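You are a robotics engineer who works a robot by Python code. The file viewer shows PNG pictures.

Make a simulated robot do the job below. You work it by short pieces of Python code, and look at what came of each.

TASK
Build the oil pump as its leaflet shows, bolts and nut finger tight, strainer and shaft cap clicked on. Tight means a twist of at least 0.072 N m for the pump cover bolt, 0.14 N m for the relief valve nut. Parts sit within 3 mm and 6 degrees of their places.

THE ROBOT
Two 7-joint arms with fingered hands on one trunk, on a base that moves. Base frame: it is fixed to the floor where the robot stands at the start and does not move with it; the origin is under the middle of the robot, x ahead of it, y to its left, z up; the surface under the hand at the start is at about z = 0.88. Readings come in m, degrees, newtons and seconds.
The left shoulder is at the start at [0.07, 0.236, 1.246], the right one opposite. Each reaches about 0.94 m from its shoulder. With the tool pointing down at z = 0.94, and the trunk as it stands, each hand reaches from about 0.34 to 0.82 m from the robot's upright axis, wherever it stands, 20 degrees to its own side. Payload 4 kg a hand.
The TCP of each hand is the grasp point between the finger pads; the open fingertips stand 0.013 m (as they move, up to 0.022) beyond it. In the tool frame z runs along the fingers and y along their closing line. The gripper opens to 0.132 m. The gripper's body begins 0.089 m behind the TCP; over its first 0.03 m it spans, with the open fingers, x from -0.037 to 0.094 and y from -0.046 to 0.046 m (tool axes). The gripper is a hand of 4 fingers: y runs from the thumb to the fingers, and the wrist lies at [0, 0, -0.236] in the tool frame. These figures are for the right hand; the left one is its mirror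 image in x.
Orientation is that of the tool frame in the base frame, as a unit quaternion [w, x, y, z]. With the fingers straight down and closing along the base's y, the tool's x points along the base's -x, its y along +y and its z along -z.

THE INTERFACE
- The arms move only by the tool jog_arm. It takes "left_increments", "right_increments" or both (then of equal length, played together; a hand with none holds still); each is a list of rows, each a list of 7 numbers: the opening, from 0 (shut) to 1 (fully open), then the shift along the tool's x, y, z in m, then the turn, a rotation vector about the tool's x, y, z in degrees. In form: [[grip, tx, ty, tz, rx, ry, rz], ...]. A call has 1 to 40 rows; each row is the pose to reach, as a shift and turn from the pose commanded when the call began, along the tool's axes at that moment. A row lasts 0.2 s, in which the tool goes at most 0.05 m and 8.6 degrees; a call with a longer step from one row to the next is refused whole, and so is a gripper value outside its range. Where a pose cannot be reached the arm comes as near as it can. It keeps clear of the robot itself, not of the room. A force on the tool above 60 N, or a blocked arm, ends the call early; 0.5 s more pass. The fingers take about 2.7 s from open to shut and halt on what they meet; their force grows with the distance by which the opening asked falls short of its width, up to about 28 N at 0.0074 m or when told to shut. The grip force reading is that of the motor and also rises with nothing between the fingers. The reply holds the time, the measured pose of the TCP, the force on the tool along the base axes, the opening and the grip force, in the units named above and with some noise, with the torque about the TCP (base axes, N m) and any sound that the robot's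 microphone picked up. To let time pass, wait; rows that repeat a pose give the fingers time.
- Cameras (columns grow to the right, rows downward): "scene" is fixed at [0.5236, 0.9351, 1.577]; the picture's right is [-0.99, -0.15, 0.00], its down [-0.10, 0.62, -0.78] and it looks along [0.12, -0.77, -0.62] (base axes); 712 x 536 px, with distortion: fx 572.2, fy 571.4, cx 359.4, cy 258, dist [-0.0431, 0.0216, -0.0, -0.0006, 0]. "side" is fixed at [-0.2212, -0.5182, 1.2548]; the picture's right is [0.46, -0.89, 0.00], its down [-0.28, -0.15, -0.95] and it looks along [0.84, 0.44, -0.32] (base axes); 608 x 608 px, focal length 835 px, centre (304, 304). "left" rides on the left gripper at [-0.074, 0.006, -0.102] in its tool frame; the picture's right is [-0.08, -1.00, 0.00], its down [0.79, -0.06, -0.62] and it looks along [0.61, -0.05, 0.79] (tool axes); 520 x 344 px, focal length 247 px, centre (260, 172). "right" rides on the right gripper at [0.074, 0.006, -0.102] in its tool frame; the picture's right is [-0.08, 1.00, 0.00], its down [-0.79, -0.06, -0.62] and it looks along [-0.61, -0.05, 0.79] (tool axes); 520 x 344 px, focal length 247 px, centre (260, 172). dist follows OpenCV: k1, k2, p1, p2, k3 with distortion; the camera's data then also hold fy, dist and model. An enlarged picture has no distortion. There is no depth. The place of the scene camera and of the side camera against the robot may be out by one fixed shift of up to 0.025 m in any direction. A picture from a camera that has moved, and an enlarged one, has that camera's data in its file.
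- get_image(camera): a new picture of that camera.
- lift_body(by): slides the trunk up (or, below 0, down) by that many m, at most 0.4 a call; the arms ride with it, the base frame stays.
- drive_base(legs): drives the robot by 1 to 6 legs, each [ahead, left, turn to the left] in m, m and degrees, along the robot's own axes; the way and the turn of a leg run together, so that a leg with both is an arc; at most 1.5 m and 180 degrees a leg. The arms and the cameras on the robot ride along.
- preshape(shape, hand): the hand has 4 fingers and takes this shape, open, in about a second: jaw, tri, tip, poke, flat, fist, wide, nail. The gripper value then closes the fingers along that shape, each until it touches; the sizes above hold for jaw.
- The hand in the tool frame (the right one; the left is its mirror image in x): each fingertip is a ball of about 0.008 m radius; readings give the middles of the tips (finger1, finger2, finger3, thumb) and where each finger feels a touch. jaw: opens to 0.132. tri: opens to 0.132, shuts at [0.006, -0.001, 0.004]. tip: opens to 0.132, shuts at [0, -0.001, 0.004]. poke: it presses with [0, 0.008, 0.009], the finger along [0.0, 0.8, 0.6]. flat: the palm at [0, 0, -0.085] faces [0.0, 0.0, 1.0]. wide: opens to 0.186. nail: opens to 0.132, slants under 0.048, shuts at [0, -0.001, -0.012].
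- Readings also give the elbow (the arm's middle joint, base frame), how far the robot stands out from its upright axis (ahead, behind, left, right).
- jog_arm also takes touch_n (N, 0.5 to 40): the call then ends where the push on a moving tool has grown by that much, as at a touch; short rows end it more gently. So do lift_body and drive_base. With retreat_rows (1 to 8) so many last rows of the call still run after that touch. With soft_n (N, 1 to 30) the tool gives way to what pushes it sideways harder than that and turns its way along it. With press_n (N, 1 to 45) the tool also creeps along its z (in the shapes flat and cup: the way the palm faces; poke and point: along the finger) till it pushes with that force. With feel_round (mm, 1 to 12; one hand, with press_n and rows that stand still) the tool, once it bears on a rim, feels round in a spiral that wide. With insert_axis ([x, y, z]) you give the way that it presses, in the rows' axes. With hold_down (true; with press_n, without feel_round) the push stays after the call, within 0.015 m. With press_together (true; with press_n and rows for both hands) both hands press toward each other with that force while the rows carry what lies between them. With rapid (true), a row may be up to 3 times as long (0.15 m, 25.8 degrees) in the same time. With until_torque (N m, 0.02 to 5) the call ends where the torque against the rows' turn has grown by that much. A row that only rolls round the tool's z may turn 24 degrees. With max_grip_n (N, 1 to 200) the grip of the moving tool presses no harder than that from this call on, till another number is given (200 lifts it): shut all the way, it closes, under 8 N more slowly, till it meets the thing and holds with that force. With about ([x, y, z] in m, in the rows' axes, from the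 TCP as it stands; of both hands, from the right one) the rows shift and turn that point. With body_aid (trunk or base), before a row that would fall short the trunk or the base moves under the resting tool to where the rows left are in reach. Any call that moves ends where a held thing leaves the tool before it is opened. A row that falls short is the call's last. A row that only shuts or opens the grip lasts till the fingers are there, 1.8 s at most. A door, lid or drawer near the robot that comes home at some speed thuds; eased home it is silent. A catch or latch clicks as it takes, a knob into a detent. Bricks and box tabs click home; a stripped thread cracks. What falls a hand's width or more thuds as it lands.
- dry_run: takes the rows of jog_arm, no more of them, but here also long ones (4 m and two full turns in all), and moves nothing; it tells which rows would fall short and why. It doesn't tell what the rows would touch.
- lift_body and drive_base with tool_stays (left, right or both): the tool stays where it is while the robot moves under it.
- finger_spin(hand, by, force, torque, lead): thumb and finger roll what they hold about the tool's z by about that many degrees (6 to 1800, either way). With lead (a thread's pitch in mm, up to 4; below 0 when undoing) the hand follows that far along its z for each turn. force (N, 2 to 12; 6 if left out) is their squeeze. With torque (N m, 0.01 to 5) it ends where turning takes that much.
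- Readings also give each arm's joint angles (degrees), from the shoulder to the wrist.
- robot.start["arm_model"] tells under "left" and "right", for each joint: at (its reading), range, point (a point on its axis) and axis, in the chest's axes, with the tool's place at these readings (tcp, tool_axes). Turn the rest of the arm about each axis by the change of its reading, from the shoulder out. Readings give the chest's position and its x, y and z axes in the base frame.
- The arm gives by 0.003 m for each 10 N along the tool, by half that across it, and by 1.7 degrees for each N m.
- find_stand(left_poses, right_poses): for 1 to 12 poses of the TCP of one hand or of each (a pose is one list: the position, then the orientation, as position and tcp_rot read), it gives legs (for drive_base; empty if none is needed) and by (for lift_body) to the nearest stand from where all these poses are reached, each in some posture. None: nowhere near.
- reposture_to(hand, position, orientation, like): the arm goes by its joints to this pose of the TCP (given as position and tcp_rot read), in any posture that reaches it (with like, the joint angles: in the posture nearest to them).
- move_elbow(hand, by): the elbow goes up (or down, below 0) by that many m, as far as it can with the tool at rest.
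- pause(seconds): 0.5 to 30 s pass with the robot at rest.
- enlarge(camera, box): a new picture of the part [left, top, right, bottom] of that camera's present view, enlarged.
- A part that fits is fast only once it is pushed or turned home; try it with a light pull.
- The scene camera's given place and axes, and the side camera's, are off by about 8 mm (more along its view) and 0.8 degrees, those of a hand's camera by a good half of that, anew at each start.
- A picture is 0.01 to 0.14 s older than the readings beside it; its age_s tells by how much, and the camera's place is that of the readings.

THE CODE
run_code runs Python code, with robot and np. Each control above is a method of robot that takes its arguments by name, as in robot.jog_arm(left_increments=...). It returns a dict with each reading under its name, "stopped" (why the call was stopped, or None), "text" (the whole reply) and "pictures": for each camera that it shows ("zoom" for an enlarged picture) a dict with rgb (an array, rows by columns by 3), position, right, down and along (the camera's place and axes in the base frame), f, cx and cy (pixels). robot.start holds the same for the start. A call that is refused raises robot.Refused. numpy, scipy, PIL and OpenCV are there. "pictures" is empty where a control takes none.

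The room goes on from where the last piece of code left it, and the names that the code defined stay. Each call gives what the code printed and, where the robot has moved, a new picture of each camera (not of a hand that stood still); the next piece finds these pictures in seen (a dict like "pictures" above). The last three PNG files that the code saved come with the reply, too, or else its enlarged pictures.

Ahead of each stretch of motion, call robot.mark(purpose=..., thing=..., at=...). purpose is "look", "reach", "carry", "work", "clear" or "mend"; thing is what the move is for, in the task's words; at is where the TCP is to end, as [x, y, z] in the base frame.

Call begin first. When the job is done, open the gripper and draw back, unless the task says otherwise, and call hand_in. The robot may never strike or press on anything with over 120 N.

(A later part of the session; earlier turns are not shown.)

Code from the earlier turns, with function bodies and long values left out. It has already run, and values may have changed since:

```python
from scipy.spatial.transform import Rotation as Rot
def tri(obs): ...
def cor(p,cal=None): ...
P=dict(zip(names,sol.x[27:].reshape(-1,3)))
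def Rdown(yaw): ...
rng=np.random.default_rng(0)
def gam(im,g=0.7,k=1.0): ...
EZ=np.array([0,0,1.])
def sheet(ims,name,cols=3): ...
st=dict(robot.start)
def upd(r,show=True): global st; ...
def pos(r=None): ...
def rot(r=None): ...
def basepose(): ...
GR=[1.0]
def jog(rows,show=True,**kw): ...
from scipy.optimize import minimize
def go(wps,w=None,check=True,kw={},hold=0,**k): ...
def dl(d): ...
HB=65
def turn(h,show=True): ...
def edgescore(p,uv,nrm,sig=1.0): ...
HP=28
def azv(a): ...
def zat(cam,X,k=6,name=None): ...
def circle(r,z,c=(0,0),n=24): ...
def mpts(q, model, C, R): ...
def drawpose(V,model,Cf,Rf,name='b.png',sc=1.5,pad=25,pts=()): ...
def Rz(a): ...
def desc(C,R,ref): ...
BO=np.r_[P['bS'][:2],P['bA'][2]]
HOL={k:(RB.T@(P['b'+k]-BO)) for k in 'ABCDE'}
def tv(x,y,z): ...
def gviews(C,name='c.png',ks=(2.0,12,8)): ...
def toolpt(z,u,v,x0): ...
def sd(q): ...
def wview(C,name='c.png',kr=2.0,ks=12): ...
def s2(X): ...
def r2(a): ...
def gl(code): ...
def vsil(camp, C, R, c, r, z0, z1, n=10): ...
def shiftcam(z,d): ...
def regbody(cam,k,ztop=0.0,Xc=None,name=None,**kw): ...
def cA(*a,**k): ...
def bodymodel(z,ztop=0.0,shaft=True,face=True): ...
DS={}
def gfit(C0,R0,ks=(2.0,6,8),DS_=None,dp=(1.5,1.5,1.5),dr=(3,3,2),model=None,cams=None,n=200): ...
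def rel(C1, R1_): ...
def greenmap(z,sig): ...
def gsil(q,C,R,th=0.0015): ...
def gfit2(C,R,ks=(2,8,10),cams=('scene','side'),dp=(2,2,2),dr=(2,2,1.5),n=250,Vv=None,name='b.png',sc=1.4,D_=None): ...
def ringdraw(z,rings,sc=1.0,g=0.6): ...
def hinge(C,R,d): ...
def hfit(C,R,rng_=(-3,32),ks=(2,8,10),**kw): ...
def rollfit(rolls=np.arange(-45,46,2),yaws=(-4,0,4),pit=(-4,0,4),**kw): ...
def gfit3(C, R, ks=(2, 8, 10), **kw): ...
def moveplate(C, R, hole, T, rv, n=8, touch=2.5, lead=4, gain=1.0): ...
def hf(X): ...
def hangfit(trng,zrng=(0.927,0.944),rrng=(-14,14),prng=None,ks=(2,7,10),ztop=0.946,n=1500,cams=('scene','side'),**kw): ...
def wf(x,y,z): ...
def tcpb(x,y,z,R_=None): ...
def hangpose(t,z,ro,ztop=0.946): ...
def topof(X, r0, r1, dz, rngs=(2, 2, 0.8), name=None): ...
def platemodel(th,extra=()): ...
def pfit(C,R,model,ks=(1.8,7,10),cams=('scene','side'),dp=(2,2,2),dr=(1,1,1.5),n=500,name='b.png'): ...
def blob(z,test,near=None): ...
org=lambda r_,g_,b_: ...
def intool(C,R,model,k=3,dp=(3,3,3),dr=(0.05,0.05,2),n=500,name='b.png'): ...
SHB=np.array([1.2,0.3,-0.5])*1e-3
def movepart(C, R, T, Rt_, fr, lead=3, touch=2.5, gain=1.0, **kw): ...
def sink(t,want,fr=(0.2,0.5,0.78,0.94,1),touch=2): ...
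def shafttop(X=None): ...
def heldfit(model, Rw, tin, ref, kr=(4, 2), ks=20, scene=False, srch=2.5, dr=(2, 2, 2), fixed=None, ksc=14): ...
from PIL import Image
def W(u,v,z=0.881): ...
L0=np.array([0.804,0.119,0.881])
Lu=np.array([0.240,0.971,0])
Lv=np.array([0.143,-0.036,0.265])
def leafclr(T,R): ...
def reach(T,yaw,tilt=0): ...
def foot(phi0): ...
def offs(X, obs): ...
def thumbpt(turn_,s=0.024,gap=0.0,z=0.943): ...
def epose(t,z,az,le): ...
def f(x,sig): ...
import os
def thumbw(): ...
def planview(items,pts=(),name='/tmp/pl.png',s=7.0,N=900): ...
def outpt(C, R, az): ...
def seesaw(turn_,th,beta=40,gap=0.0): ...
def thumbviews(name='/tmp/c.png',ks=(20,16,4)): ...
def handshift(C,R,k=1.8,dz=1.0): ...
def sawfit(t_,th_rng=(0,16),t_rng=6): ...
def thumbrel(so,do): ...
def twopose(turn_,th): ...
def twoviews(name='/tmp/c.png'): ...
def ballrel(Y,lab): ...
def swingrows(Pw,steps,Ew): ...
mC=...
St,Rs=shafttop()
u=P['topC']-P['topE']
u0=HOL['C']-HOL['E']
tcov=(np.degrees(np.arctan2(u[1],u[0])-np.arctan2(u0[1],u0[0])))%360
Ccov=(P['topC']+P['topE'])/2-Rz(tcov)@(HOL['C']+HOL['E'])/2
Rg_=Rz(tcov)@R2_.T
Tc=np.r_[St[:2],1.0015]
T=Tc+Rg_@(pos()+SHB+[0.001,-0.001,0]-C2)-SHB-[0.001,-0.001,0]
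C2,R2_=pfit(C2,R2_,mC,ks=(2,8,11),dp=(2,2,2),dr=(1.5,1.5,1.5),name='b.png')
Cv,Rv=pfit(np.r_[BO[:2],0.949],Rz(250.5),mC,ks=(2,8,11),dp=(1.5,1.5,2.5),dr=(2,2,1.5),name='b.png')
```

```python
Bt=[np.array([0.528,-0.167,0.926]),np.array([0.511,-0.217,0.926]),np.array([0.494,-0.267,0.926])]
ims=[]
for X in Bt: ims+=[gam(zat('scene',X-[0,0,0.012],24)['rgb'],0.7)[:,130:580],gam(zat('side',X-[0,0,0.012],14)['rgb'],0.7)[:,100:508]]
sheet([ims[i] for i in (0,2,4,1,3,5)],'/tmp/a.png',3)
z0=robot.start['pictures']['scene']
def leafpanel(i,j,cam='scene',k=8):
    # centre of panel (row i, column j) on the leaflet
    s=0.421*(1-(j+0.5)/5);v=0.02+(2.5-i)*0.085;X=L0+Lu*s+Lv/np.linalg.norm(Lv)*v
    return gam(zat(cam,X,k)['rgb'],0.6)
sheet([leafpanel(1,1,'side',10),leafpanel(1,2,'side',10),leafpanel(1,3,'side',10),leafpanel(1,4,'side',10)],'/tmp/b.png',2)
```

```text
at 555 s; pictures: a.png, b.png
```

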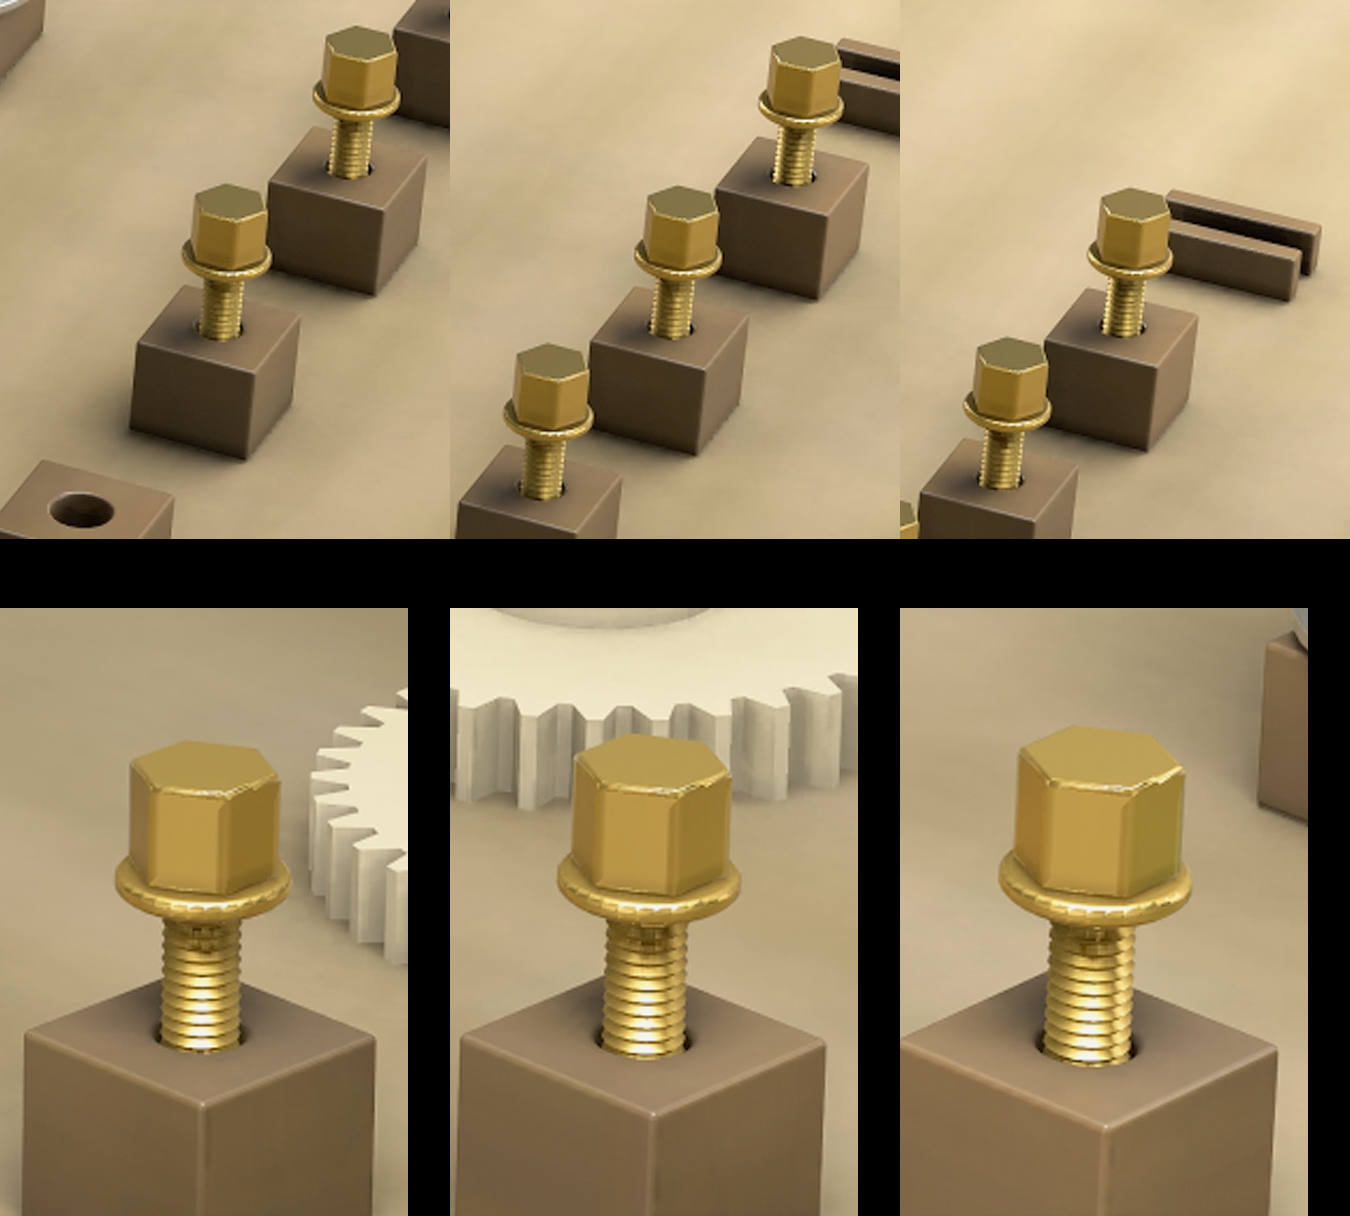

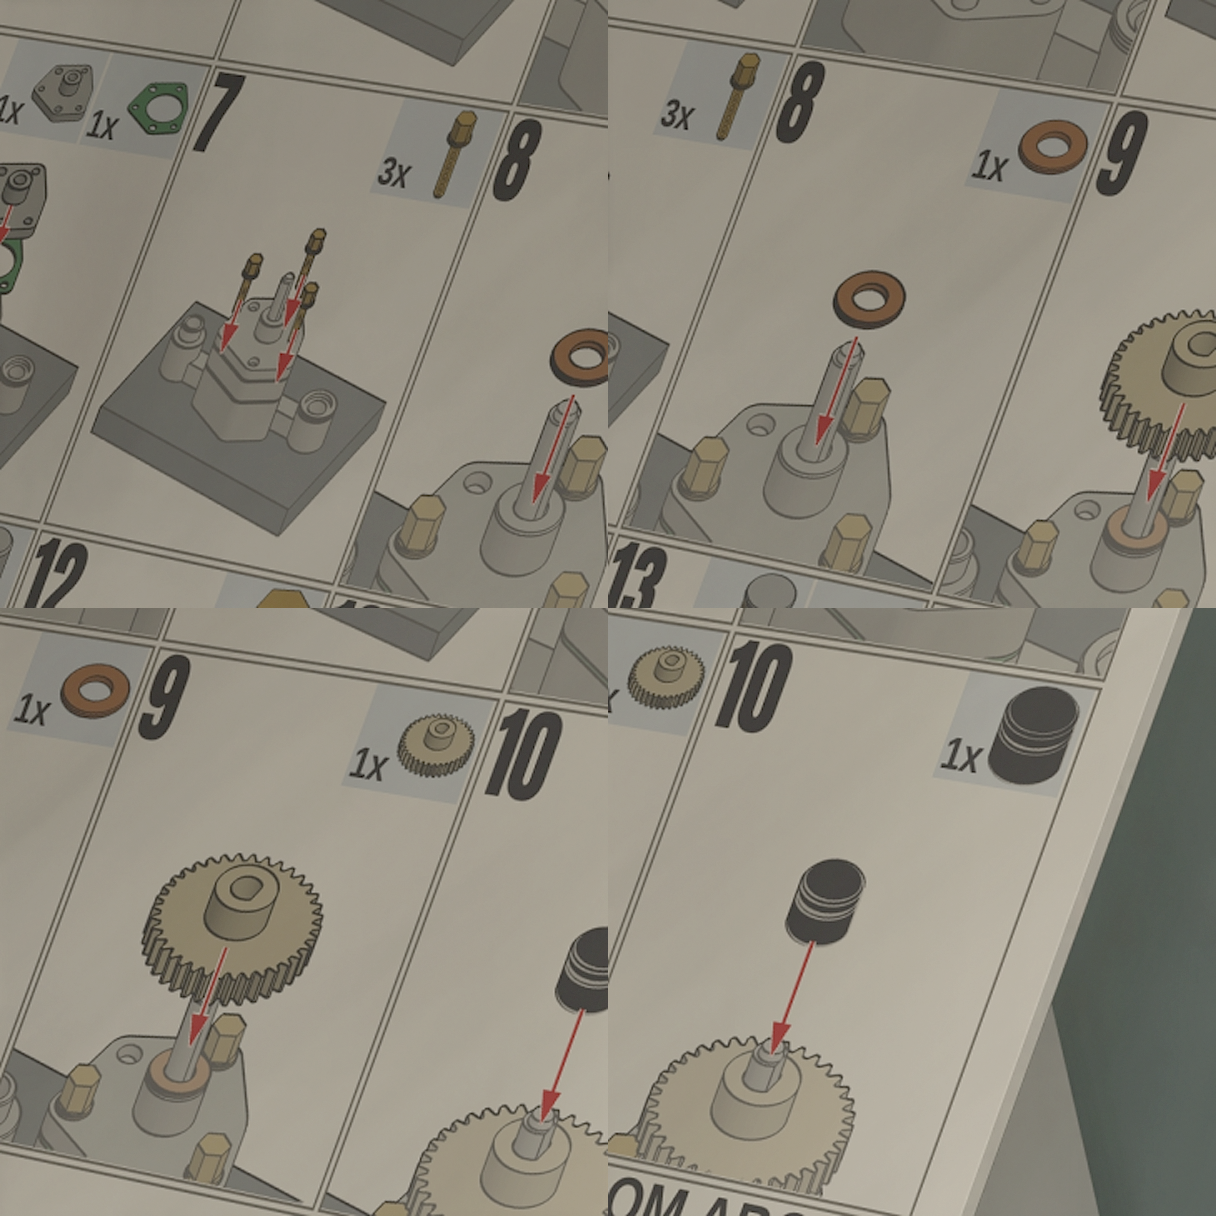

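```python
def hexpts(af,z,n=5,rc=0.0):
    X=[];T=[]
    for k in range(6):
        nn=azv(60*k);tt=azv(60*k+90)
        for s in np.linspace(-1,1,n+2)[1:-1]: X.append(nn*af/2+tt*s*af/2/np.sqrt(3)+[0,0,z]);T.append(tt)
    return np.array(X),np.array(T)
def boltmodel(camp,C,R,af=0.010,hh=0.008,rf=0.0065,rs=0.0029,zs=(-0.012,-0.020)):
    m=[hexpts(af-0.0004,0)+('all',),hexpts(af,-hh)+('near',),circle(rf,-hh-0.0009,n=28)+('near',)]
    cp=R.T@(camp-C);d=cp[:2]/np.linalg.norm(cp[:2]);nn=np.array([-d[1],d[0],0]);V6=np.array([azv(30+60*k)*af/np.sqrt(3)*0.985 for k in range(6)])
    for i in (np.argmax(V6@nn),np.argmin(V6@nn)): m.append((V6[i]+np.c_[np.zeros((7,2)),np.linspace(-0.001,-hh+0.002,7)],np.tile(EZ,(7,1)).astype(float),'all'))
    if zs: m+=vsil(camp,C,R,(0,0),rs,zs[0],zs[1],12)
    return m
def fitmulti(Vv,mk,C,R,dp=(1.5,1.5,1.5),dr=(2,2,30),n=800,name='/tmp/b.png',sc=1.4,extra=None):
    # like fitpose, with a model made for each camera
    Q={c:cor(Vv[c]) for c in Vv};s=np.r_[dp,dr].astype(float);C=np.array(C,float)
    def pose(x): x=x*s;return C+x[:3]*1e-3,Rot.from_rotvec(np.radians([x[3],x[4],0])).as_matrix()@R@Rz(x[5])
    def f(x,sig):
        Cx,Rx=pose(x);return -sum(edgescore(Vv[c],*mpts(Q[c],mk(Q[c]['position'],Cx,Rx),Cx,Rx),sig).mean() for c in Vv)
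    cand=sorted([np.zeros(6)]+list(rng.uniform(-1,1,(n,6))),key=lambda x:f(x,3.0));res=[]
    for x in cand[:4]:
        for sig,h in((2.5,0.2),(1.2,0.08)):
            o=minimize(f,x,args=(sig,),method='Nelder-Mead',options=dict(initial_simplex=x+np.vstack([np.zeros(6),h*np.eye(6)]),xatol=0.01,fatol=1e-4,maxfev=300));x=o.x
        res.append(o)
    Cf,Rf=pose(min(res,key=lambda o:o.fun).x);ims=[]
    for c in Vv: drawpose({c:Vv[c]},mk(Q[c]['position'],Cf,Rf),Cf,Rf,'/tmp/x.jpg.png',sc,pad=30);ims.append(np.array(Image.open('/tmp/x.jpg.png')))
    os.remove('/tmp/x.jpg.png')
    if name: sheet(ims,name,len(ims))
    return Cf,Rf,ims
BOLT=[];allims=[]
for X in Bt:
    Vv={c:shiftcam(zat(c,X-[0,0,0.012],k),DS[c]) for c,k in (('scene',24),('side',14))}
    Cb,Rb,ims=fitmulti(Vv,boltmodel,X,Rz(20),dp=(2,2,1.5),dr=(1.5,1.5,30),n=1200,name=None);desc(Cb,Rb,X);print(Cb);BOLT.append((Cb,Rb));allims+=ims
sheet(allims,'/tmp/b.png',6)
```

```text
at [ 0.19  0.32 -0.4 ] lean 0.6 toward 31 turn 13.5
[ 0.5283 -0.1668  0.9256]
at [-0.21  0.31 -0.36] lean 0.9 toward 22 turn 12.0
[ 0.5109 -0.2166  0.9256]
at [-0.51  0.45 -0.31] lean 0.5 toward 38 turn 15.3
[ 0.4937 -0.2664  0.9257]
at 555 s; pictures: none, as the robot has not moved
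```

```python
print([i.shape for i in allims]);sheet([allims[i] for i in (0,1,2,3,5)],'/tmp/b2.png',5)
```

```text
[(275, 210, 3), (468, 330, 3), (270, 208, 3), (486, 341, 3), (267, 204, 3), (504, 354, 3)]
at 555 s; pictures: b2.png
```

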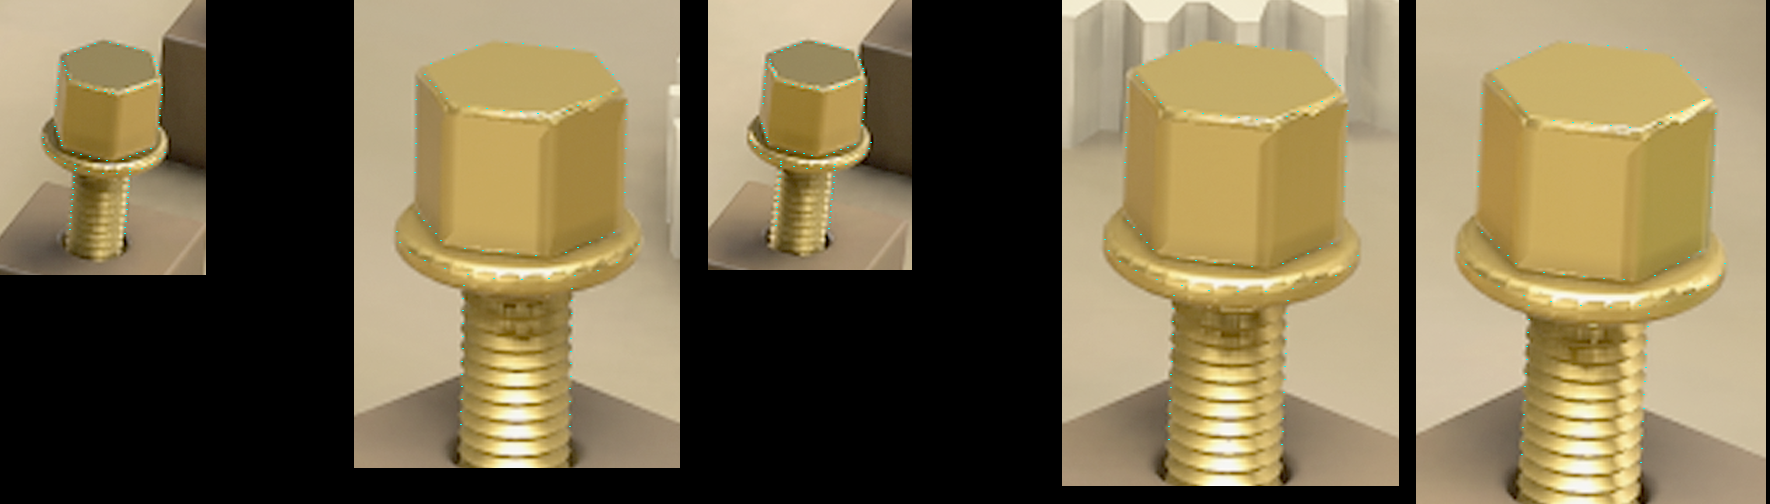

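```python
robot.mark(purpose='clear',thing='pump cover',at=[0.74,0.24,1.0])
b=basepose();via=np.r_[b[:2]+azv(-9)[:2]*0.665,1.0];p0=pos()
r=go([p0+[0,0,0.025],via],w=0.03,yaw=80.5,rspan=(0.2,1),gspan=(0,0.6),acc=0.01,rnd=0.012)
Cb,Rb=BOLT[0];robot.mark(purpose='reach',thing='first cover bolt',at=[float(v) for v in Cb])
r=turn(HP)
r=robot.preshape(shape='tip',hand='right');upd(r);GR[0]=min(1,st['right_grip_width']/0.132)
Rk=Rdown(43.5);T=Cb-SHB-Rk@np.array([0,-0.0006,0.0003])+[0,0,0.010]
r=go([T+[0,0,0.035],T],w=0.024,yaw=43.5,gspan=(0,0.35),acc=0.004,vmax=0.012,rnd=0.02)
def boltfit(C,R,cams=('right','scene','side'),ks=(5,24,14),sh=None,dp=(2,2,2),dr=(1.5,1.5,4),n=400,**kw):
    mk=lambda cp,C_,R_:boltmodel(cp,C_,R_,**kw)
    Vv={c:shiftcam(zat(c,C-[0,0,0.008],k),DS[c]*(c!='right')) for c,k in zip(('right','scene','side'),ks) if c in cams}
    return fitmulti(Vv,mk,C,R,dp=dp,dr=dr,n=n)[:2]
C1,R1_=boltfit(Cb-SHB,Rb,cams=('right',),dp=(3,3,1),dr=(0.1,0.1,1));t=rot().T@(C1-pos());print('in tool',(t*1e3).round(1),(Cb-C1)*1e3)
Vv=gviews(Cb,ks=(4,14,9))
```

```text
t 556.9 p [0.7452 0.2358 0.9983] yaw 80.5 tilt [-0.24  0.1 ] F [-0.3, -1.0, -0.4] w 0.0289 gf 0.1 | stop: None
    ["right joints allow a turn about the tool's z of: [190.0, -160.0]"]
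t 559.5 p [ 0.5435 -0.1494  0.9993] yaw 42.3 tilt [ 0.26 -0.02] F [-0.3, -0.3, 0.0] w 0.0289 gf 0.1 | stop: None
t 560.4 p [ 0.5435 -0.149   0.9995] yaw 42.3 tilt [ 0.26 -0.02] F [-0.3, 0.5, 0.0] w 0.1299 gf 0.0 | stop: None
t 562.6 p [ 0.5256 -0.1676  0.9354] yaw 43.4 tilt [-0.04  0.11] F [-0.1, 0.1, 0.1] w 0.0301 gf 0.0 | stop: None
    ["right joints allow a turn about the tool's z of: [200.0, -170.0]"]
in tool [-3.3 -1.4 12.8] [-0.6563 -0.4541  2.9827]
at 563 s; pictures: scene, right, left, side, b.png, c.png
```

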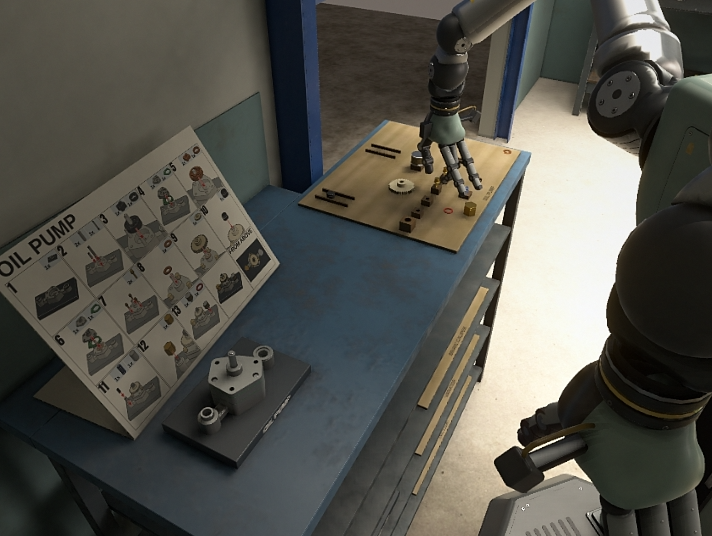

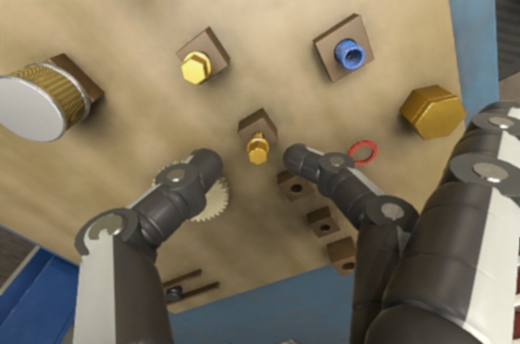

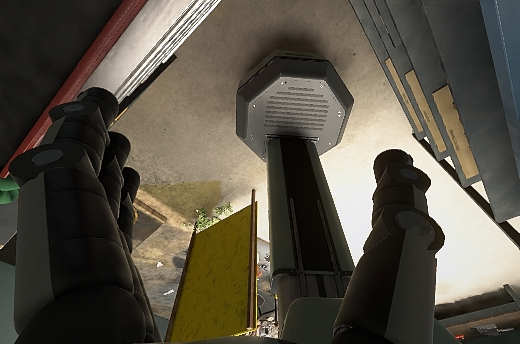

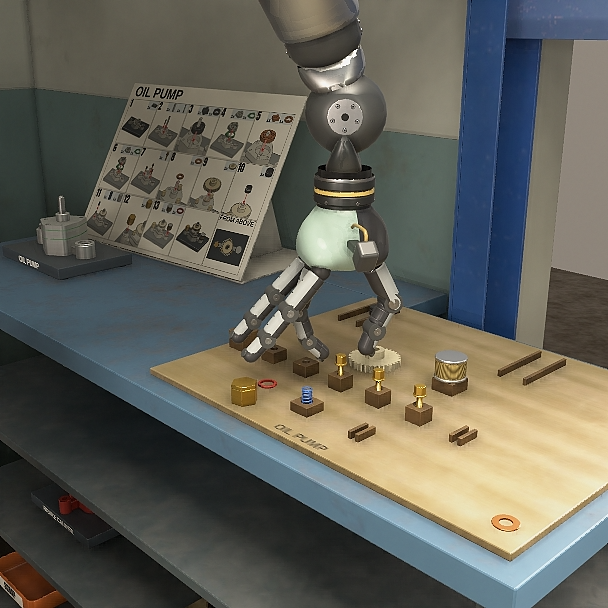

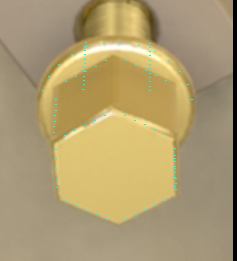

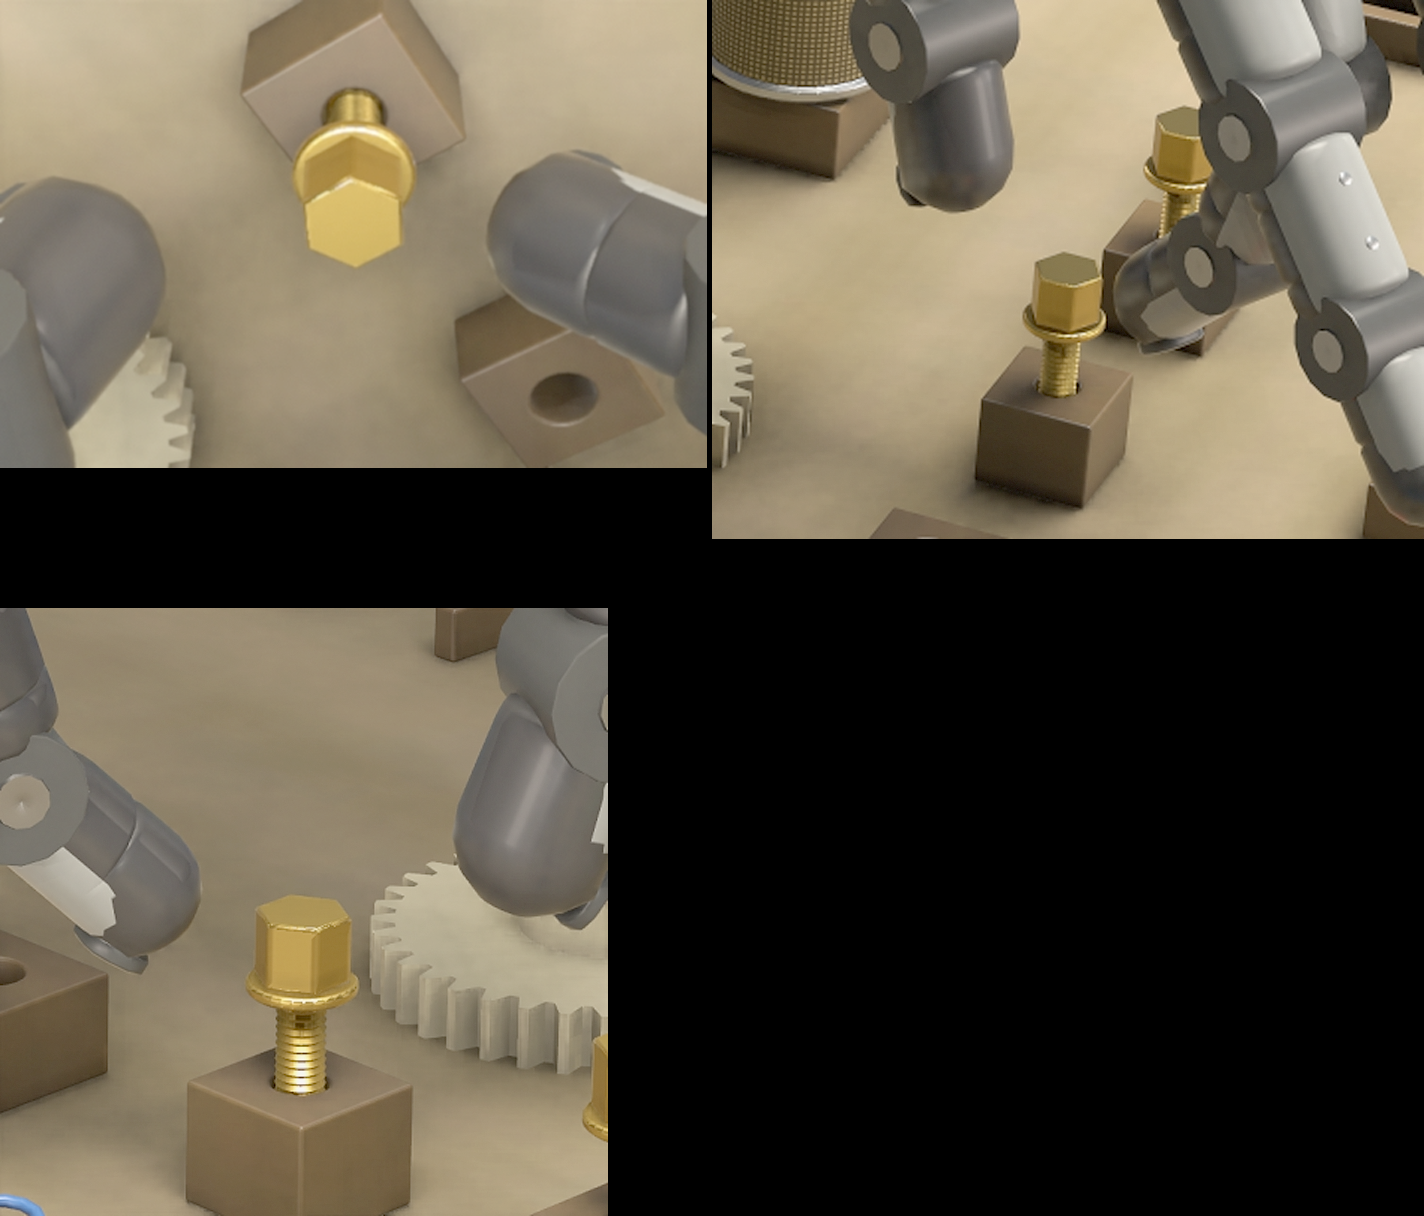

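```python
def headtool(Cb,Rb,k=5,zs=1.2,sh=None):
    # head's top in the tool frame: hand camera, with the height held near what the reading says
    C0=Cb-(SHB if sh is None else sh);z=zat('right',C0-[0,0,0.004],k);q=cor(z)
    def f(x,sig): Cx=C0+x*1e-3;return -edgescore(z,*mpts(q,boltmodel(q['position'],Cx,Rb,zs=None),Cx,Rb),sig).mean()*(1-0.03*(x[2]/zs)**2)
    c=min(([i,j,0] for i in np.arange(-5,5.1,0.4) for j in np.arange(-5,5.1,0.4)),key=lambda x:f(np.array(x),2.5))
    o=minimize(f,np.array(c,float),args=(1.5,),method='Nelder-Mead',options=dict(initial_simplex=np.array(c)+np.vstack([np.zeros(3),0.3*np.eye(3)]),xatol=0.01))
    C1=C0+o.x*1e-3;drawpose({'right':z},boltmodel(q['position'],C1,Rb,zs=None),C1,Rb,'/tmp/b.png',1.4,pad=90)
    t=rot().T@(C1-pos());print('head in tool',(t*1e3).round(2),'shift',((Cb-C1)*1e3).round(1));return t
t=headtool(Cb,Rb)
Xm=tri([(Vv['side'],333,867-608),(Vv['scene'],(958+1163)/2-712,(158+298)/2)])[0];print('balls mid minus head, tool',(rot().T@(Xm-Cb)*1e3).round(1),np.round(np.array(st['right_fingertips'])*1e3,1))
```

```text
head in tool [-1.47 -1.23  9.93] shift [0.8 0.7 0.1]
balls mid minus head, tool [12.1 -3.6 -5. ] [[ 22.7  99.4 -10.3]
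 [ -0.5  20.    5.1]
 [-22.3 103.1 -13.4]
 [  0.3 -27.5   4.3]]
at 563 s; pictures: b.png
```

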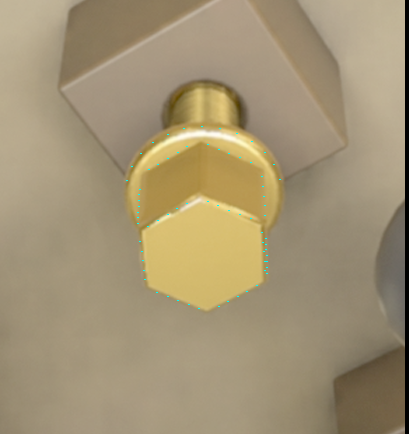

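```python
r=sink(t,(-0.1,-0.8,0.5),touch=2)
t=headtool(Cb,Rb);Vv=gviews(Cb,ks=(4,14,12))
```

```text
t 564.1 p [ 0.5283 -0.1658  0.9266] yaw 43.4 tilt [-0.08  0.21] F [-0.4, -0.3, -0.6] w 0.0233 gf 0.1 | stop: None
    ["right joints allow a turn about the tool's z of: [200.0, -170.0]"]
head in tool [ 0.75 -0.34  1.25] shift [ 0.3 -0.2  0.2]
at 564 s; pictures: scene, right, side, b.png, c.png
```

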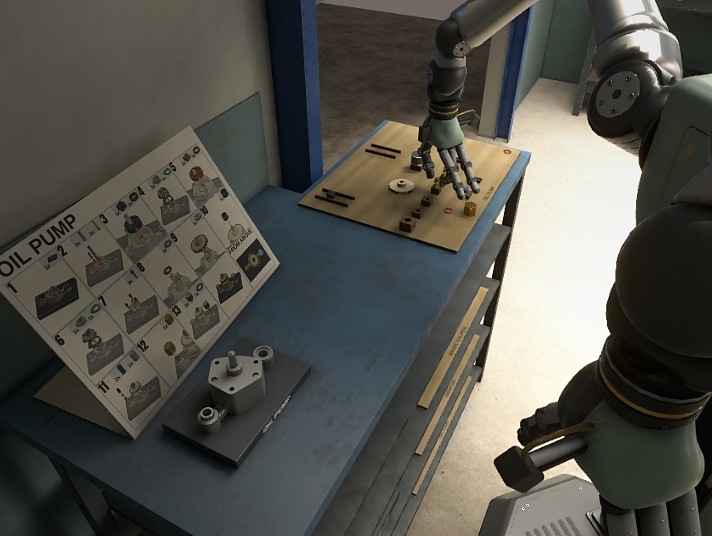

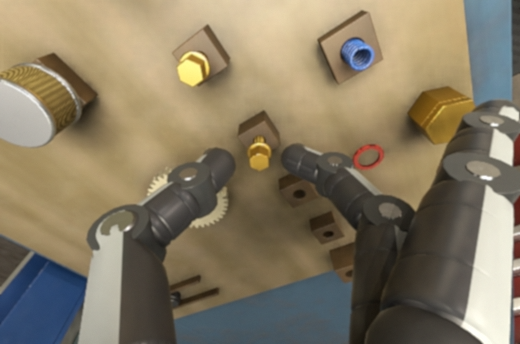

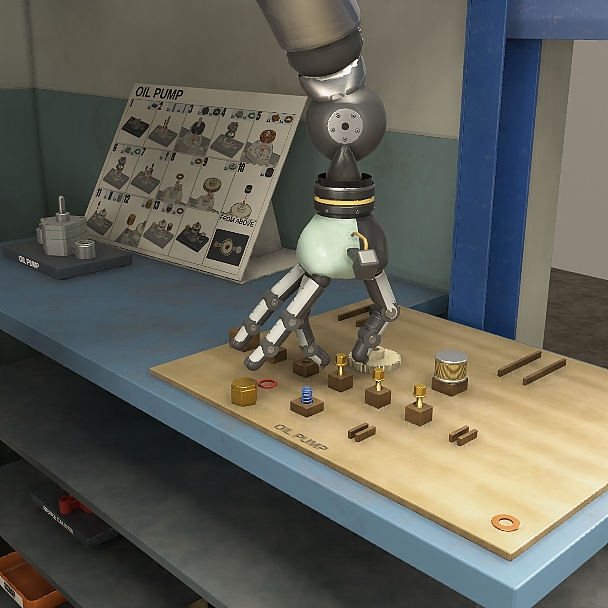

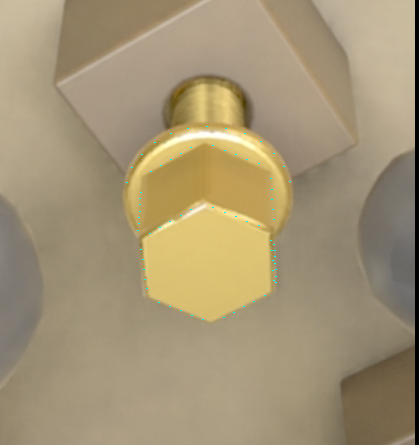

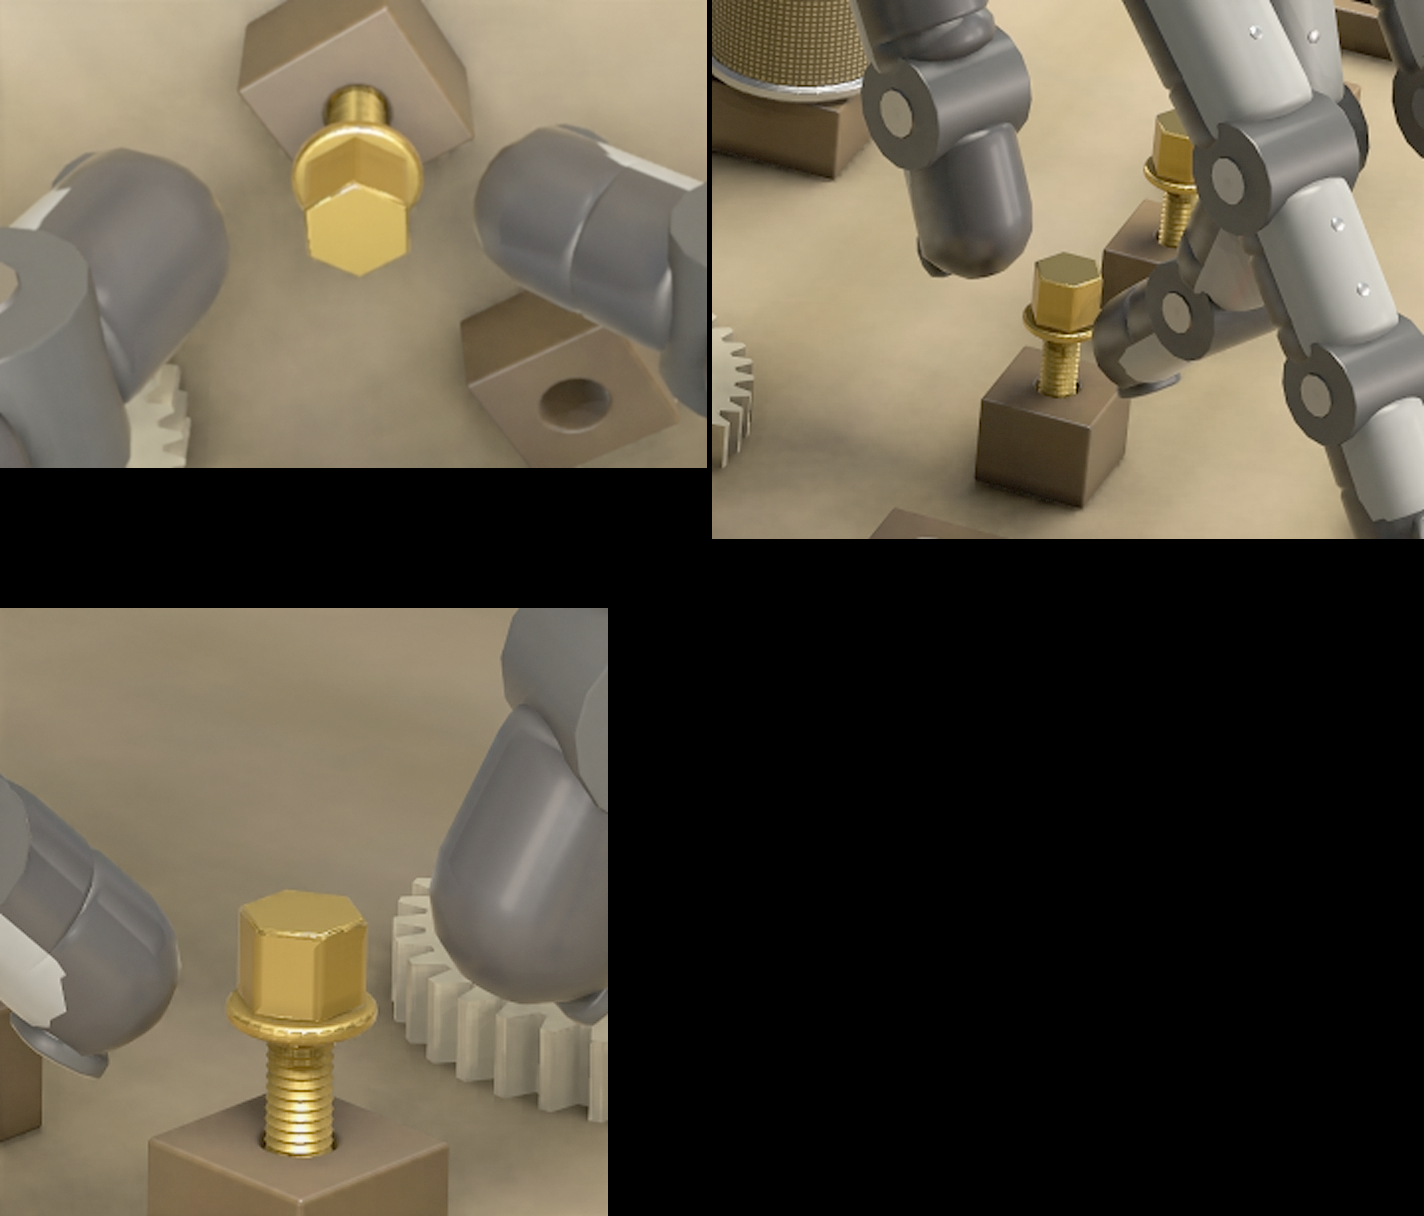

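```python
sh=[0.0006,0.0003,0.0008,0,0,0]
r=jog([[0.016/0.132]+sh,[0.0]+sh,[0.0]+sh],max_grip_n=5)
print(st.get('right_touch'))
robot.mark(purpose='carry',thing='first cover bolt',at=[0.762,0.428,0.964])
r=jog([[GR[0]]+dl([0,0,z])+[0,0,0] for z in (0.002,0.006,0.012,0.019,0.026,0.031,0.033)])
Cq=pos()+rot()@np.array([0,-0.0008,0.0005])+SHB
C1,R1_=boltfit(Cq,Rb,cams=('scene','side'),dp=(2.5,2.5,2),dr=(8,8,5),n=900,zs=(-0.012,-0.034));desc(C1,R1_,Cq)
Vv=gviews(C1-[0,0,0.015],ks=(3,14,10))
```

```text
t 566.0 p [ 0.5276 -0.1659  0.9268] yaw 43.4 tilt [-0.04  0.11] F [-0.1, 0.8, 0.9] w 0.006 gf 4.9 | stop: None
    ['left_mean force: [-0.18, 0.26, 0.05]', 'right_mean force: [-0.16, 0.34, -0.16]', 'right_touch: [-, [0.0003, 0.0044, 0.0058], -, [-0.0001, -0.0056, 0.0039]]', "right joints allow a turn about the tool's z of: [200.0, -170.0]"]
[None, [0.0003, 0.0044, 0.0058], None, [-0.0001, -0.0056, 0.0039]]
t 567.9 p [ 0.5274 -0.1663  0.9586] yaw 43.4 tilt [-0.04  0.11] F [-0.1, -0.5, 0.0] w 0.0056 gf 4.7 | stop: None
    ['right_touch: [-, [0.0, 0.0038, 0.0048], -, [0.0, -0.0055, 0.0042]]', "right joints allow a turn about the tool's z of: [200.0, -170.0]"]
at [-0.83 -1.2   0.3 ] lean 2.7 toward 157 turn 12.0
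at 568 s; pictures: scene, right, side, b.png, c.png
```

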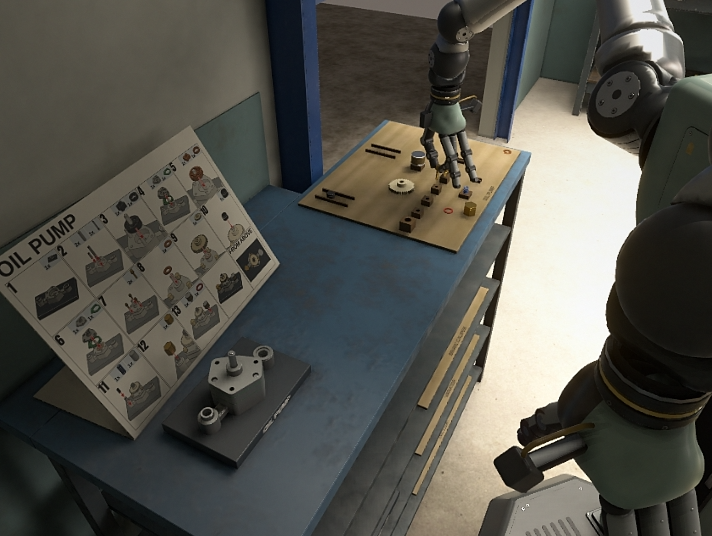

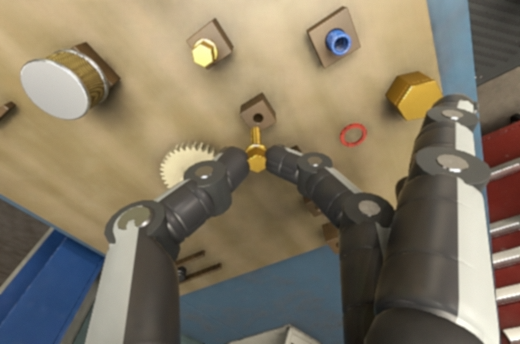

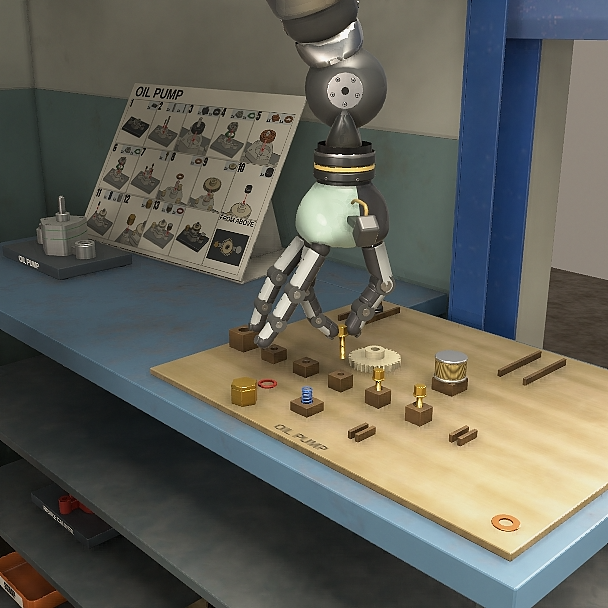

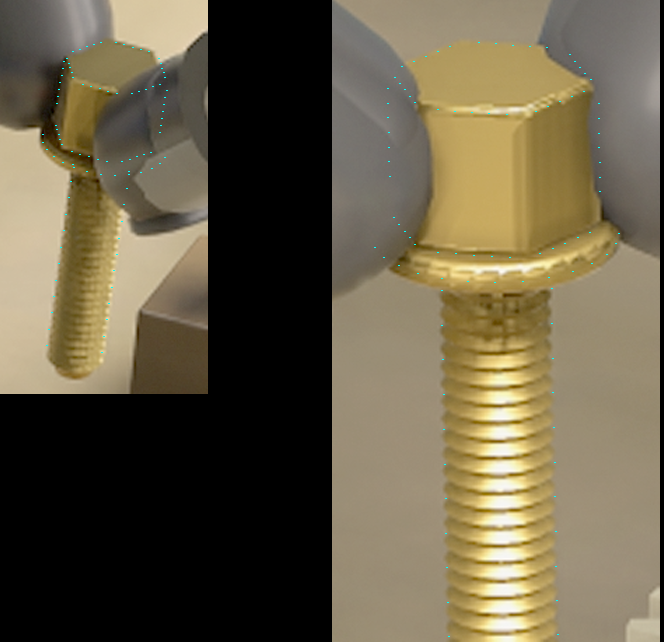

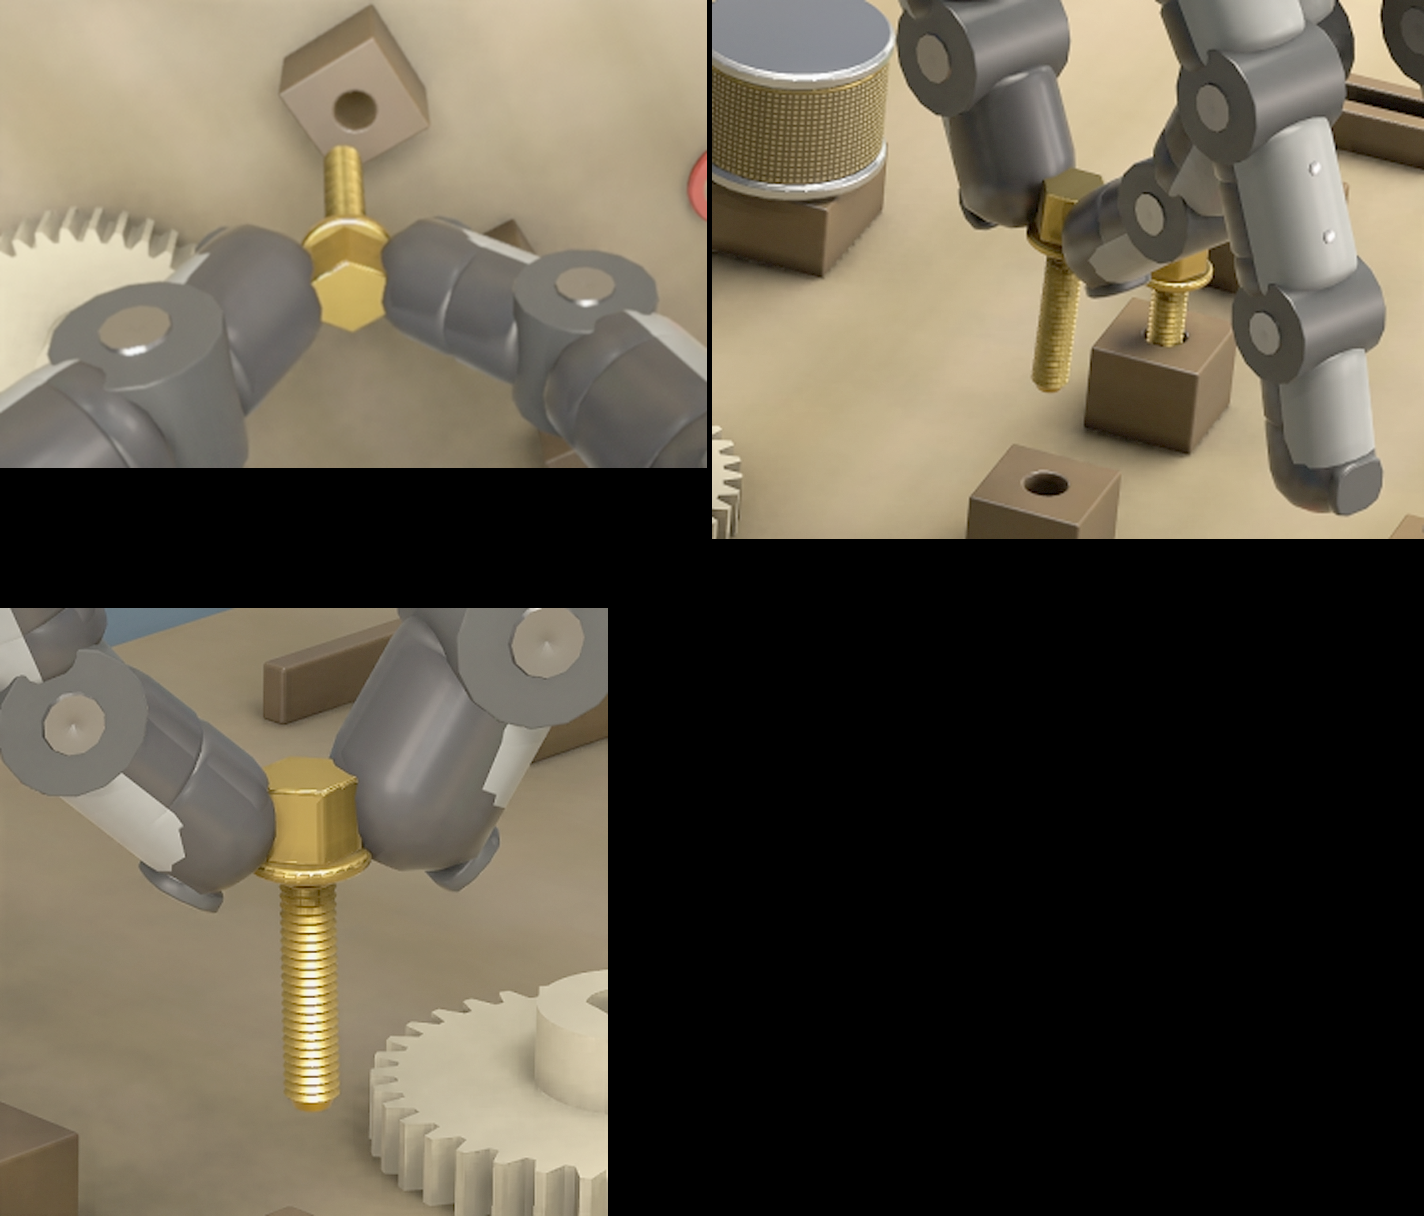

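```python
LB=0.0356
tB=np.array([0,-0.0010,0.0003]);RtB=rot().T@R1_
HW={k:Cv+Rv@HOL[k] for k in 'ABD'};print({k:((HW[k]-P['b'+k])*1e3).round(1) for k in HW})
def boltR(yaw,RtB):
    # tool orientation near this yaw that stands the held bolt plumb
    R_=Rdown(yaw);ax=R_@RtB[:,2];c=np.cross(ax,EZ);return Rot.from_rotvec(c/max(np.linalg.norm(c),1e-9)*np.arcsin(np.linalg.norm(c))).as_matrix()@R_
def boltcarry(k,yaw,yv,az=-36):
    b=basepose();via=np.r_[b[:2]+azv(az)[:2]*0.665,1.0];p0=pos()
    go([p0+[0,0,0.022],via],yaw=yv,rspan=(0.2,1),acc=0.01,rnd=0.015)
    turn(HB)
    Rp=boltR(yaw,RtB);T=HW[k]+[0,0,LB+0.005]-Rp@tB-SHB
    return T,Rp
T,Rp=boltcarry('B',62,35)
r=go([T+[0,-0.004,0.010],T],R1=Rp,rspan=(0,0.8),acc=0.007,rnd=0.01)
def tipfit(k,C0=None,R0=None,n=700):
    C0=pos()+rot()@tB+SHB if C0 is None else C0;R0=rot()@RtB if R0 is None else R0
    def mk(cp,C_,R_): return boltmodel(cp,C_,R_,zs=None)+vsil(cp,C_,R_,(0,0),0.0029,-0.013,max(-LB+0.0015,HW[k][2]+0.003-C_[2]),24)+([circle(0.0026,-LB+0.0005,n=16)+('near',)] if C_[2]-LB>HW[k][2] else [])
    Vv={c:shiftcam(zat(c,C0-[0,0,0.02],kk),DS[c]) for c,kk in (('scene',12),('side',18))}
    C1,R1_,ims=fitmulti(Vv,mk,C0,R0,dp=(2.5,2.5,2),dr=(3,3,5),n=n);tip=C1-R1_[:,2]*LB
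    desc(C1,R1_,HW[k]);print('tip minus hole',((tip-HW[k])*1e3).round(2));return C1,R1_,tip
C1,R1_,tip=tipfit('B');Vv=gviews(tip,ks=(5,24,24))
```

```text
{'A': array([-0.3, -0.6, 22.5]), 'B': array([-0.4,  0. , 22.5]), 'D': array([ 0.2, -0.2, 22.5])}
t 570.1 p [ 0.6279 -0.0564  1.0013] yaw 34.9 tilt [-0.25  0.04] F [0.1, 0.1, -0.4] w 0.0055 gf 5.3 | stop: None
    ['right_touch: [-, [0.0002, 0.004, 0.0047], -, [-0.0001, -0.0061, 0.0042]]', "right joints allow a turn about the tool's z of: [170.0, -190.0]"]
t 572.1 p [0.7536 0.3606 1.0013] yaw 73.0 tilt [-0.12 -0.23] F [0.3, -0.7, -0.4] w 0.0055 gf 5.0 | stop: None
    ['right_touch: [-, [-0.0002, 0.0042, 0.0047], -, [0.0004, -0.0067, 0.0037]]']
t 574.0 p [0.761  0.428  0.9907] yaw 62.2 tilt [-2.81  0.44] F [-0.8, 0.1, 0.3] w 0.0054 gf 5.6 | stop: None
    ['right_touch: [-, [-0.0006, 0.0049, 0.0046], -, [0.0005, -0.0056, 0.0036]]', "right joints allow a turn about the tool's z of: [160.0, -210.0]"]
at [ 1.83 -2.34 39.99] lean 1.5 toward -33 turn 28.6
tip minus hole [ 0.21 -2.29  4.41]
at 574 s; pictures: scene, right, left, side, b.png, c.png
```

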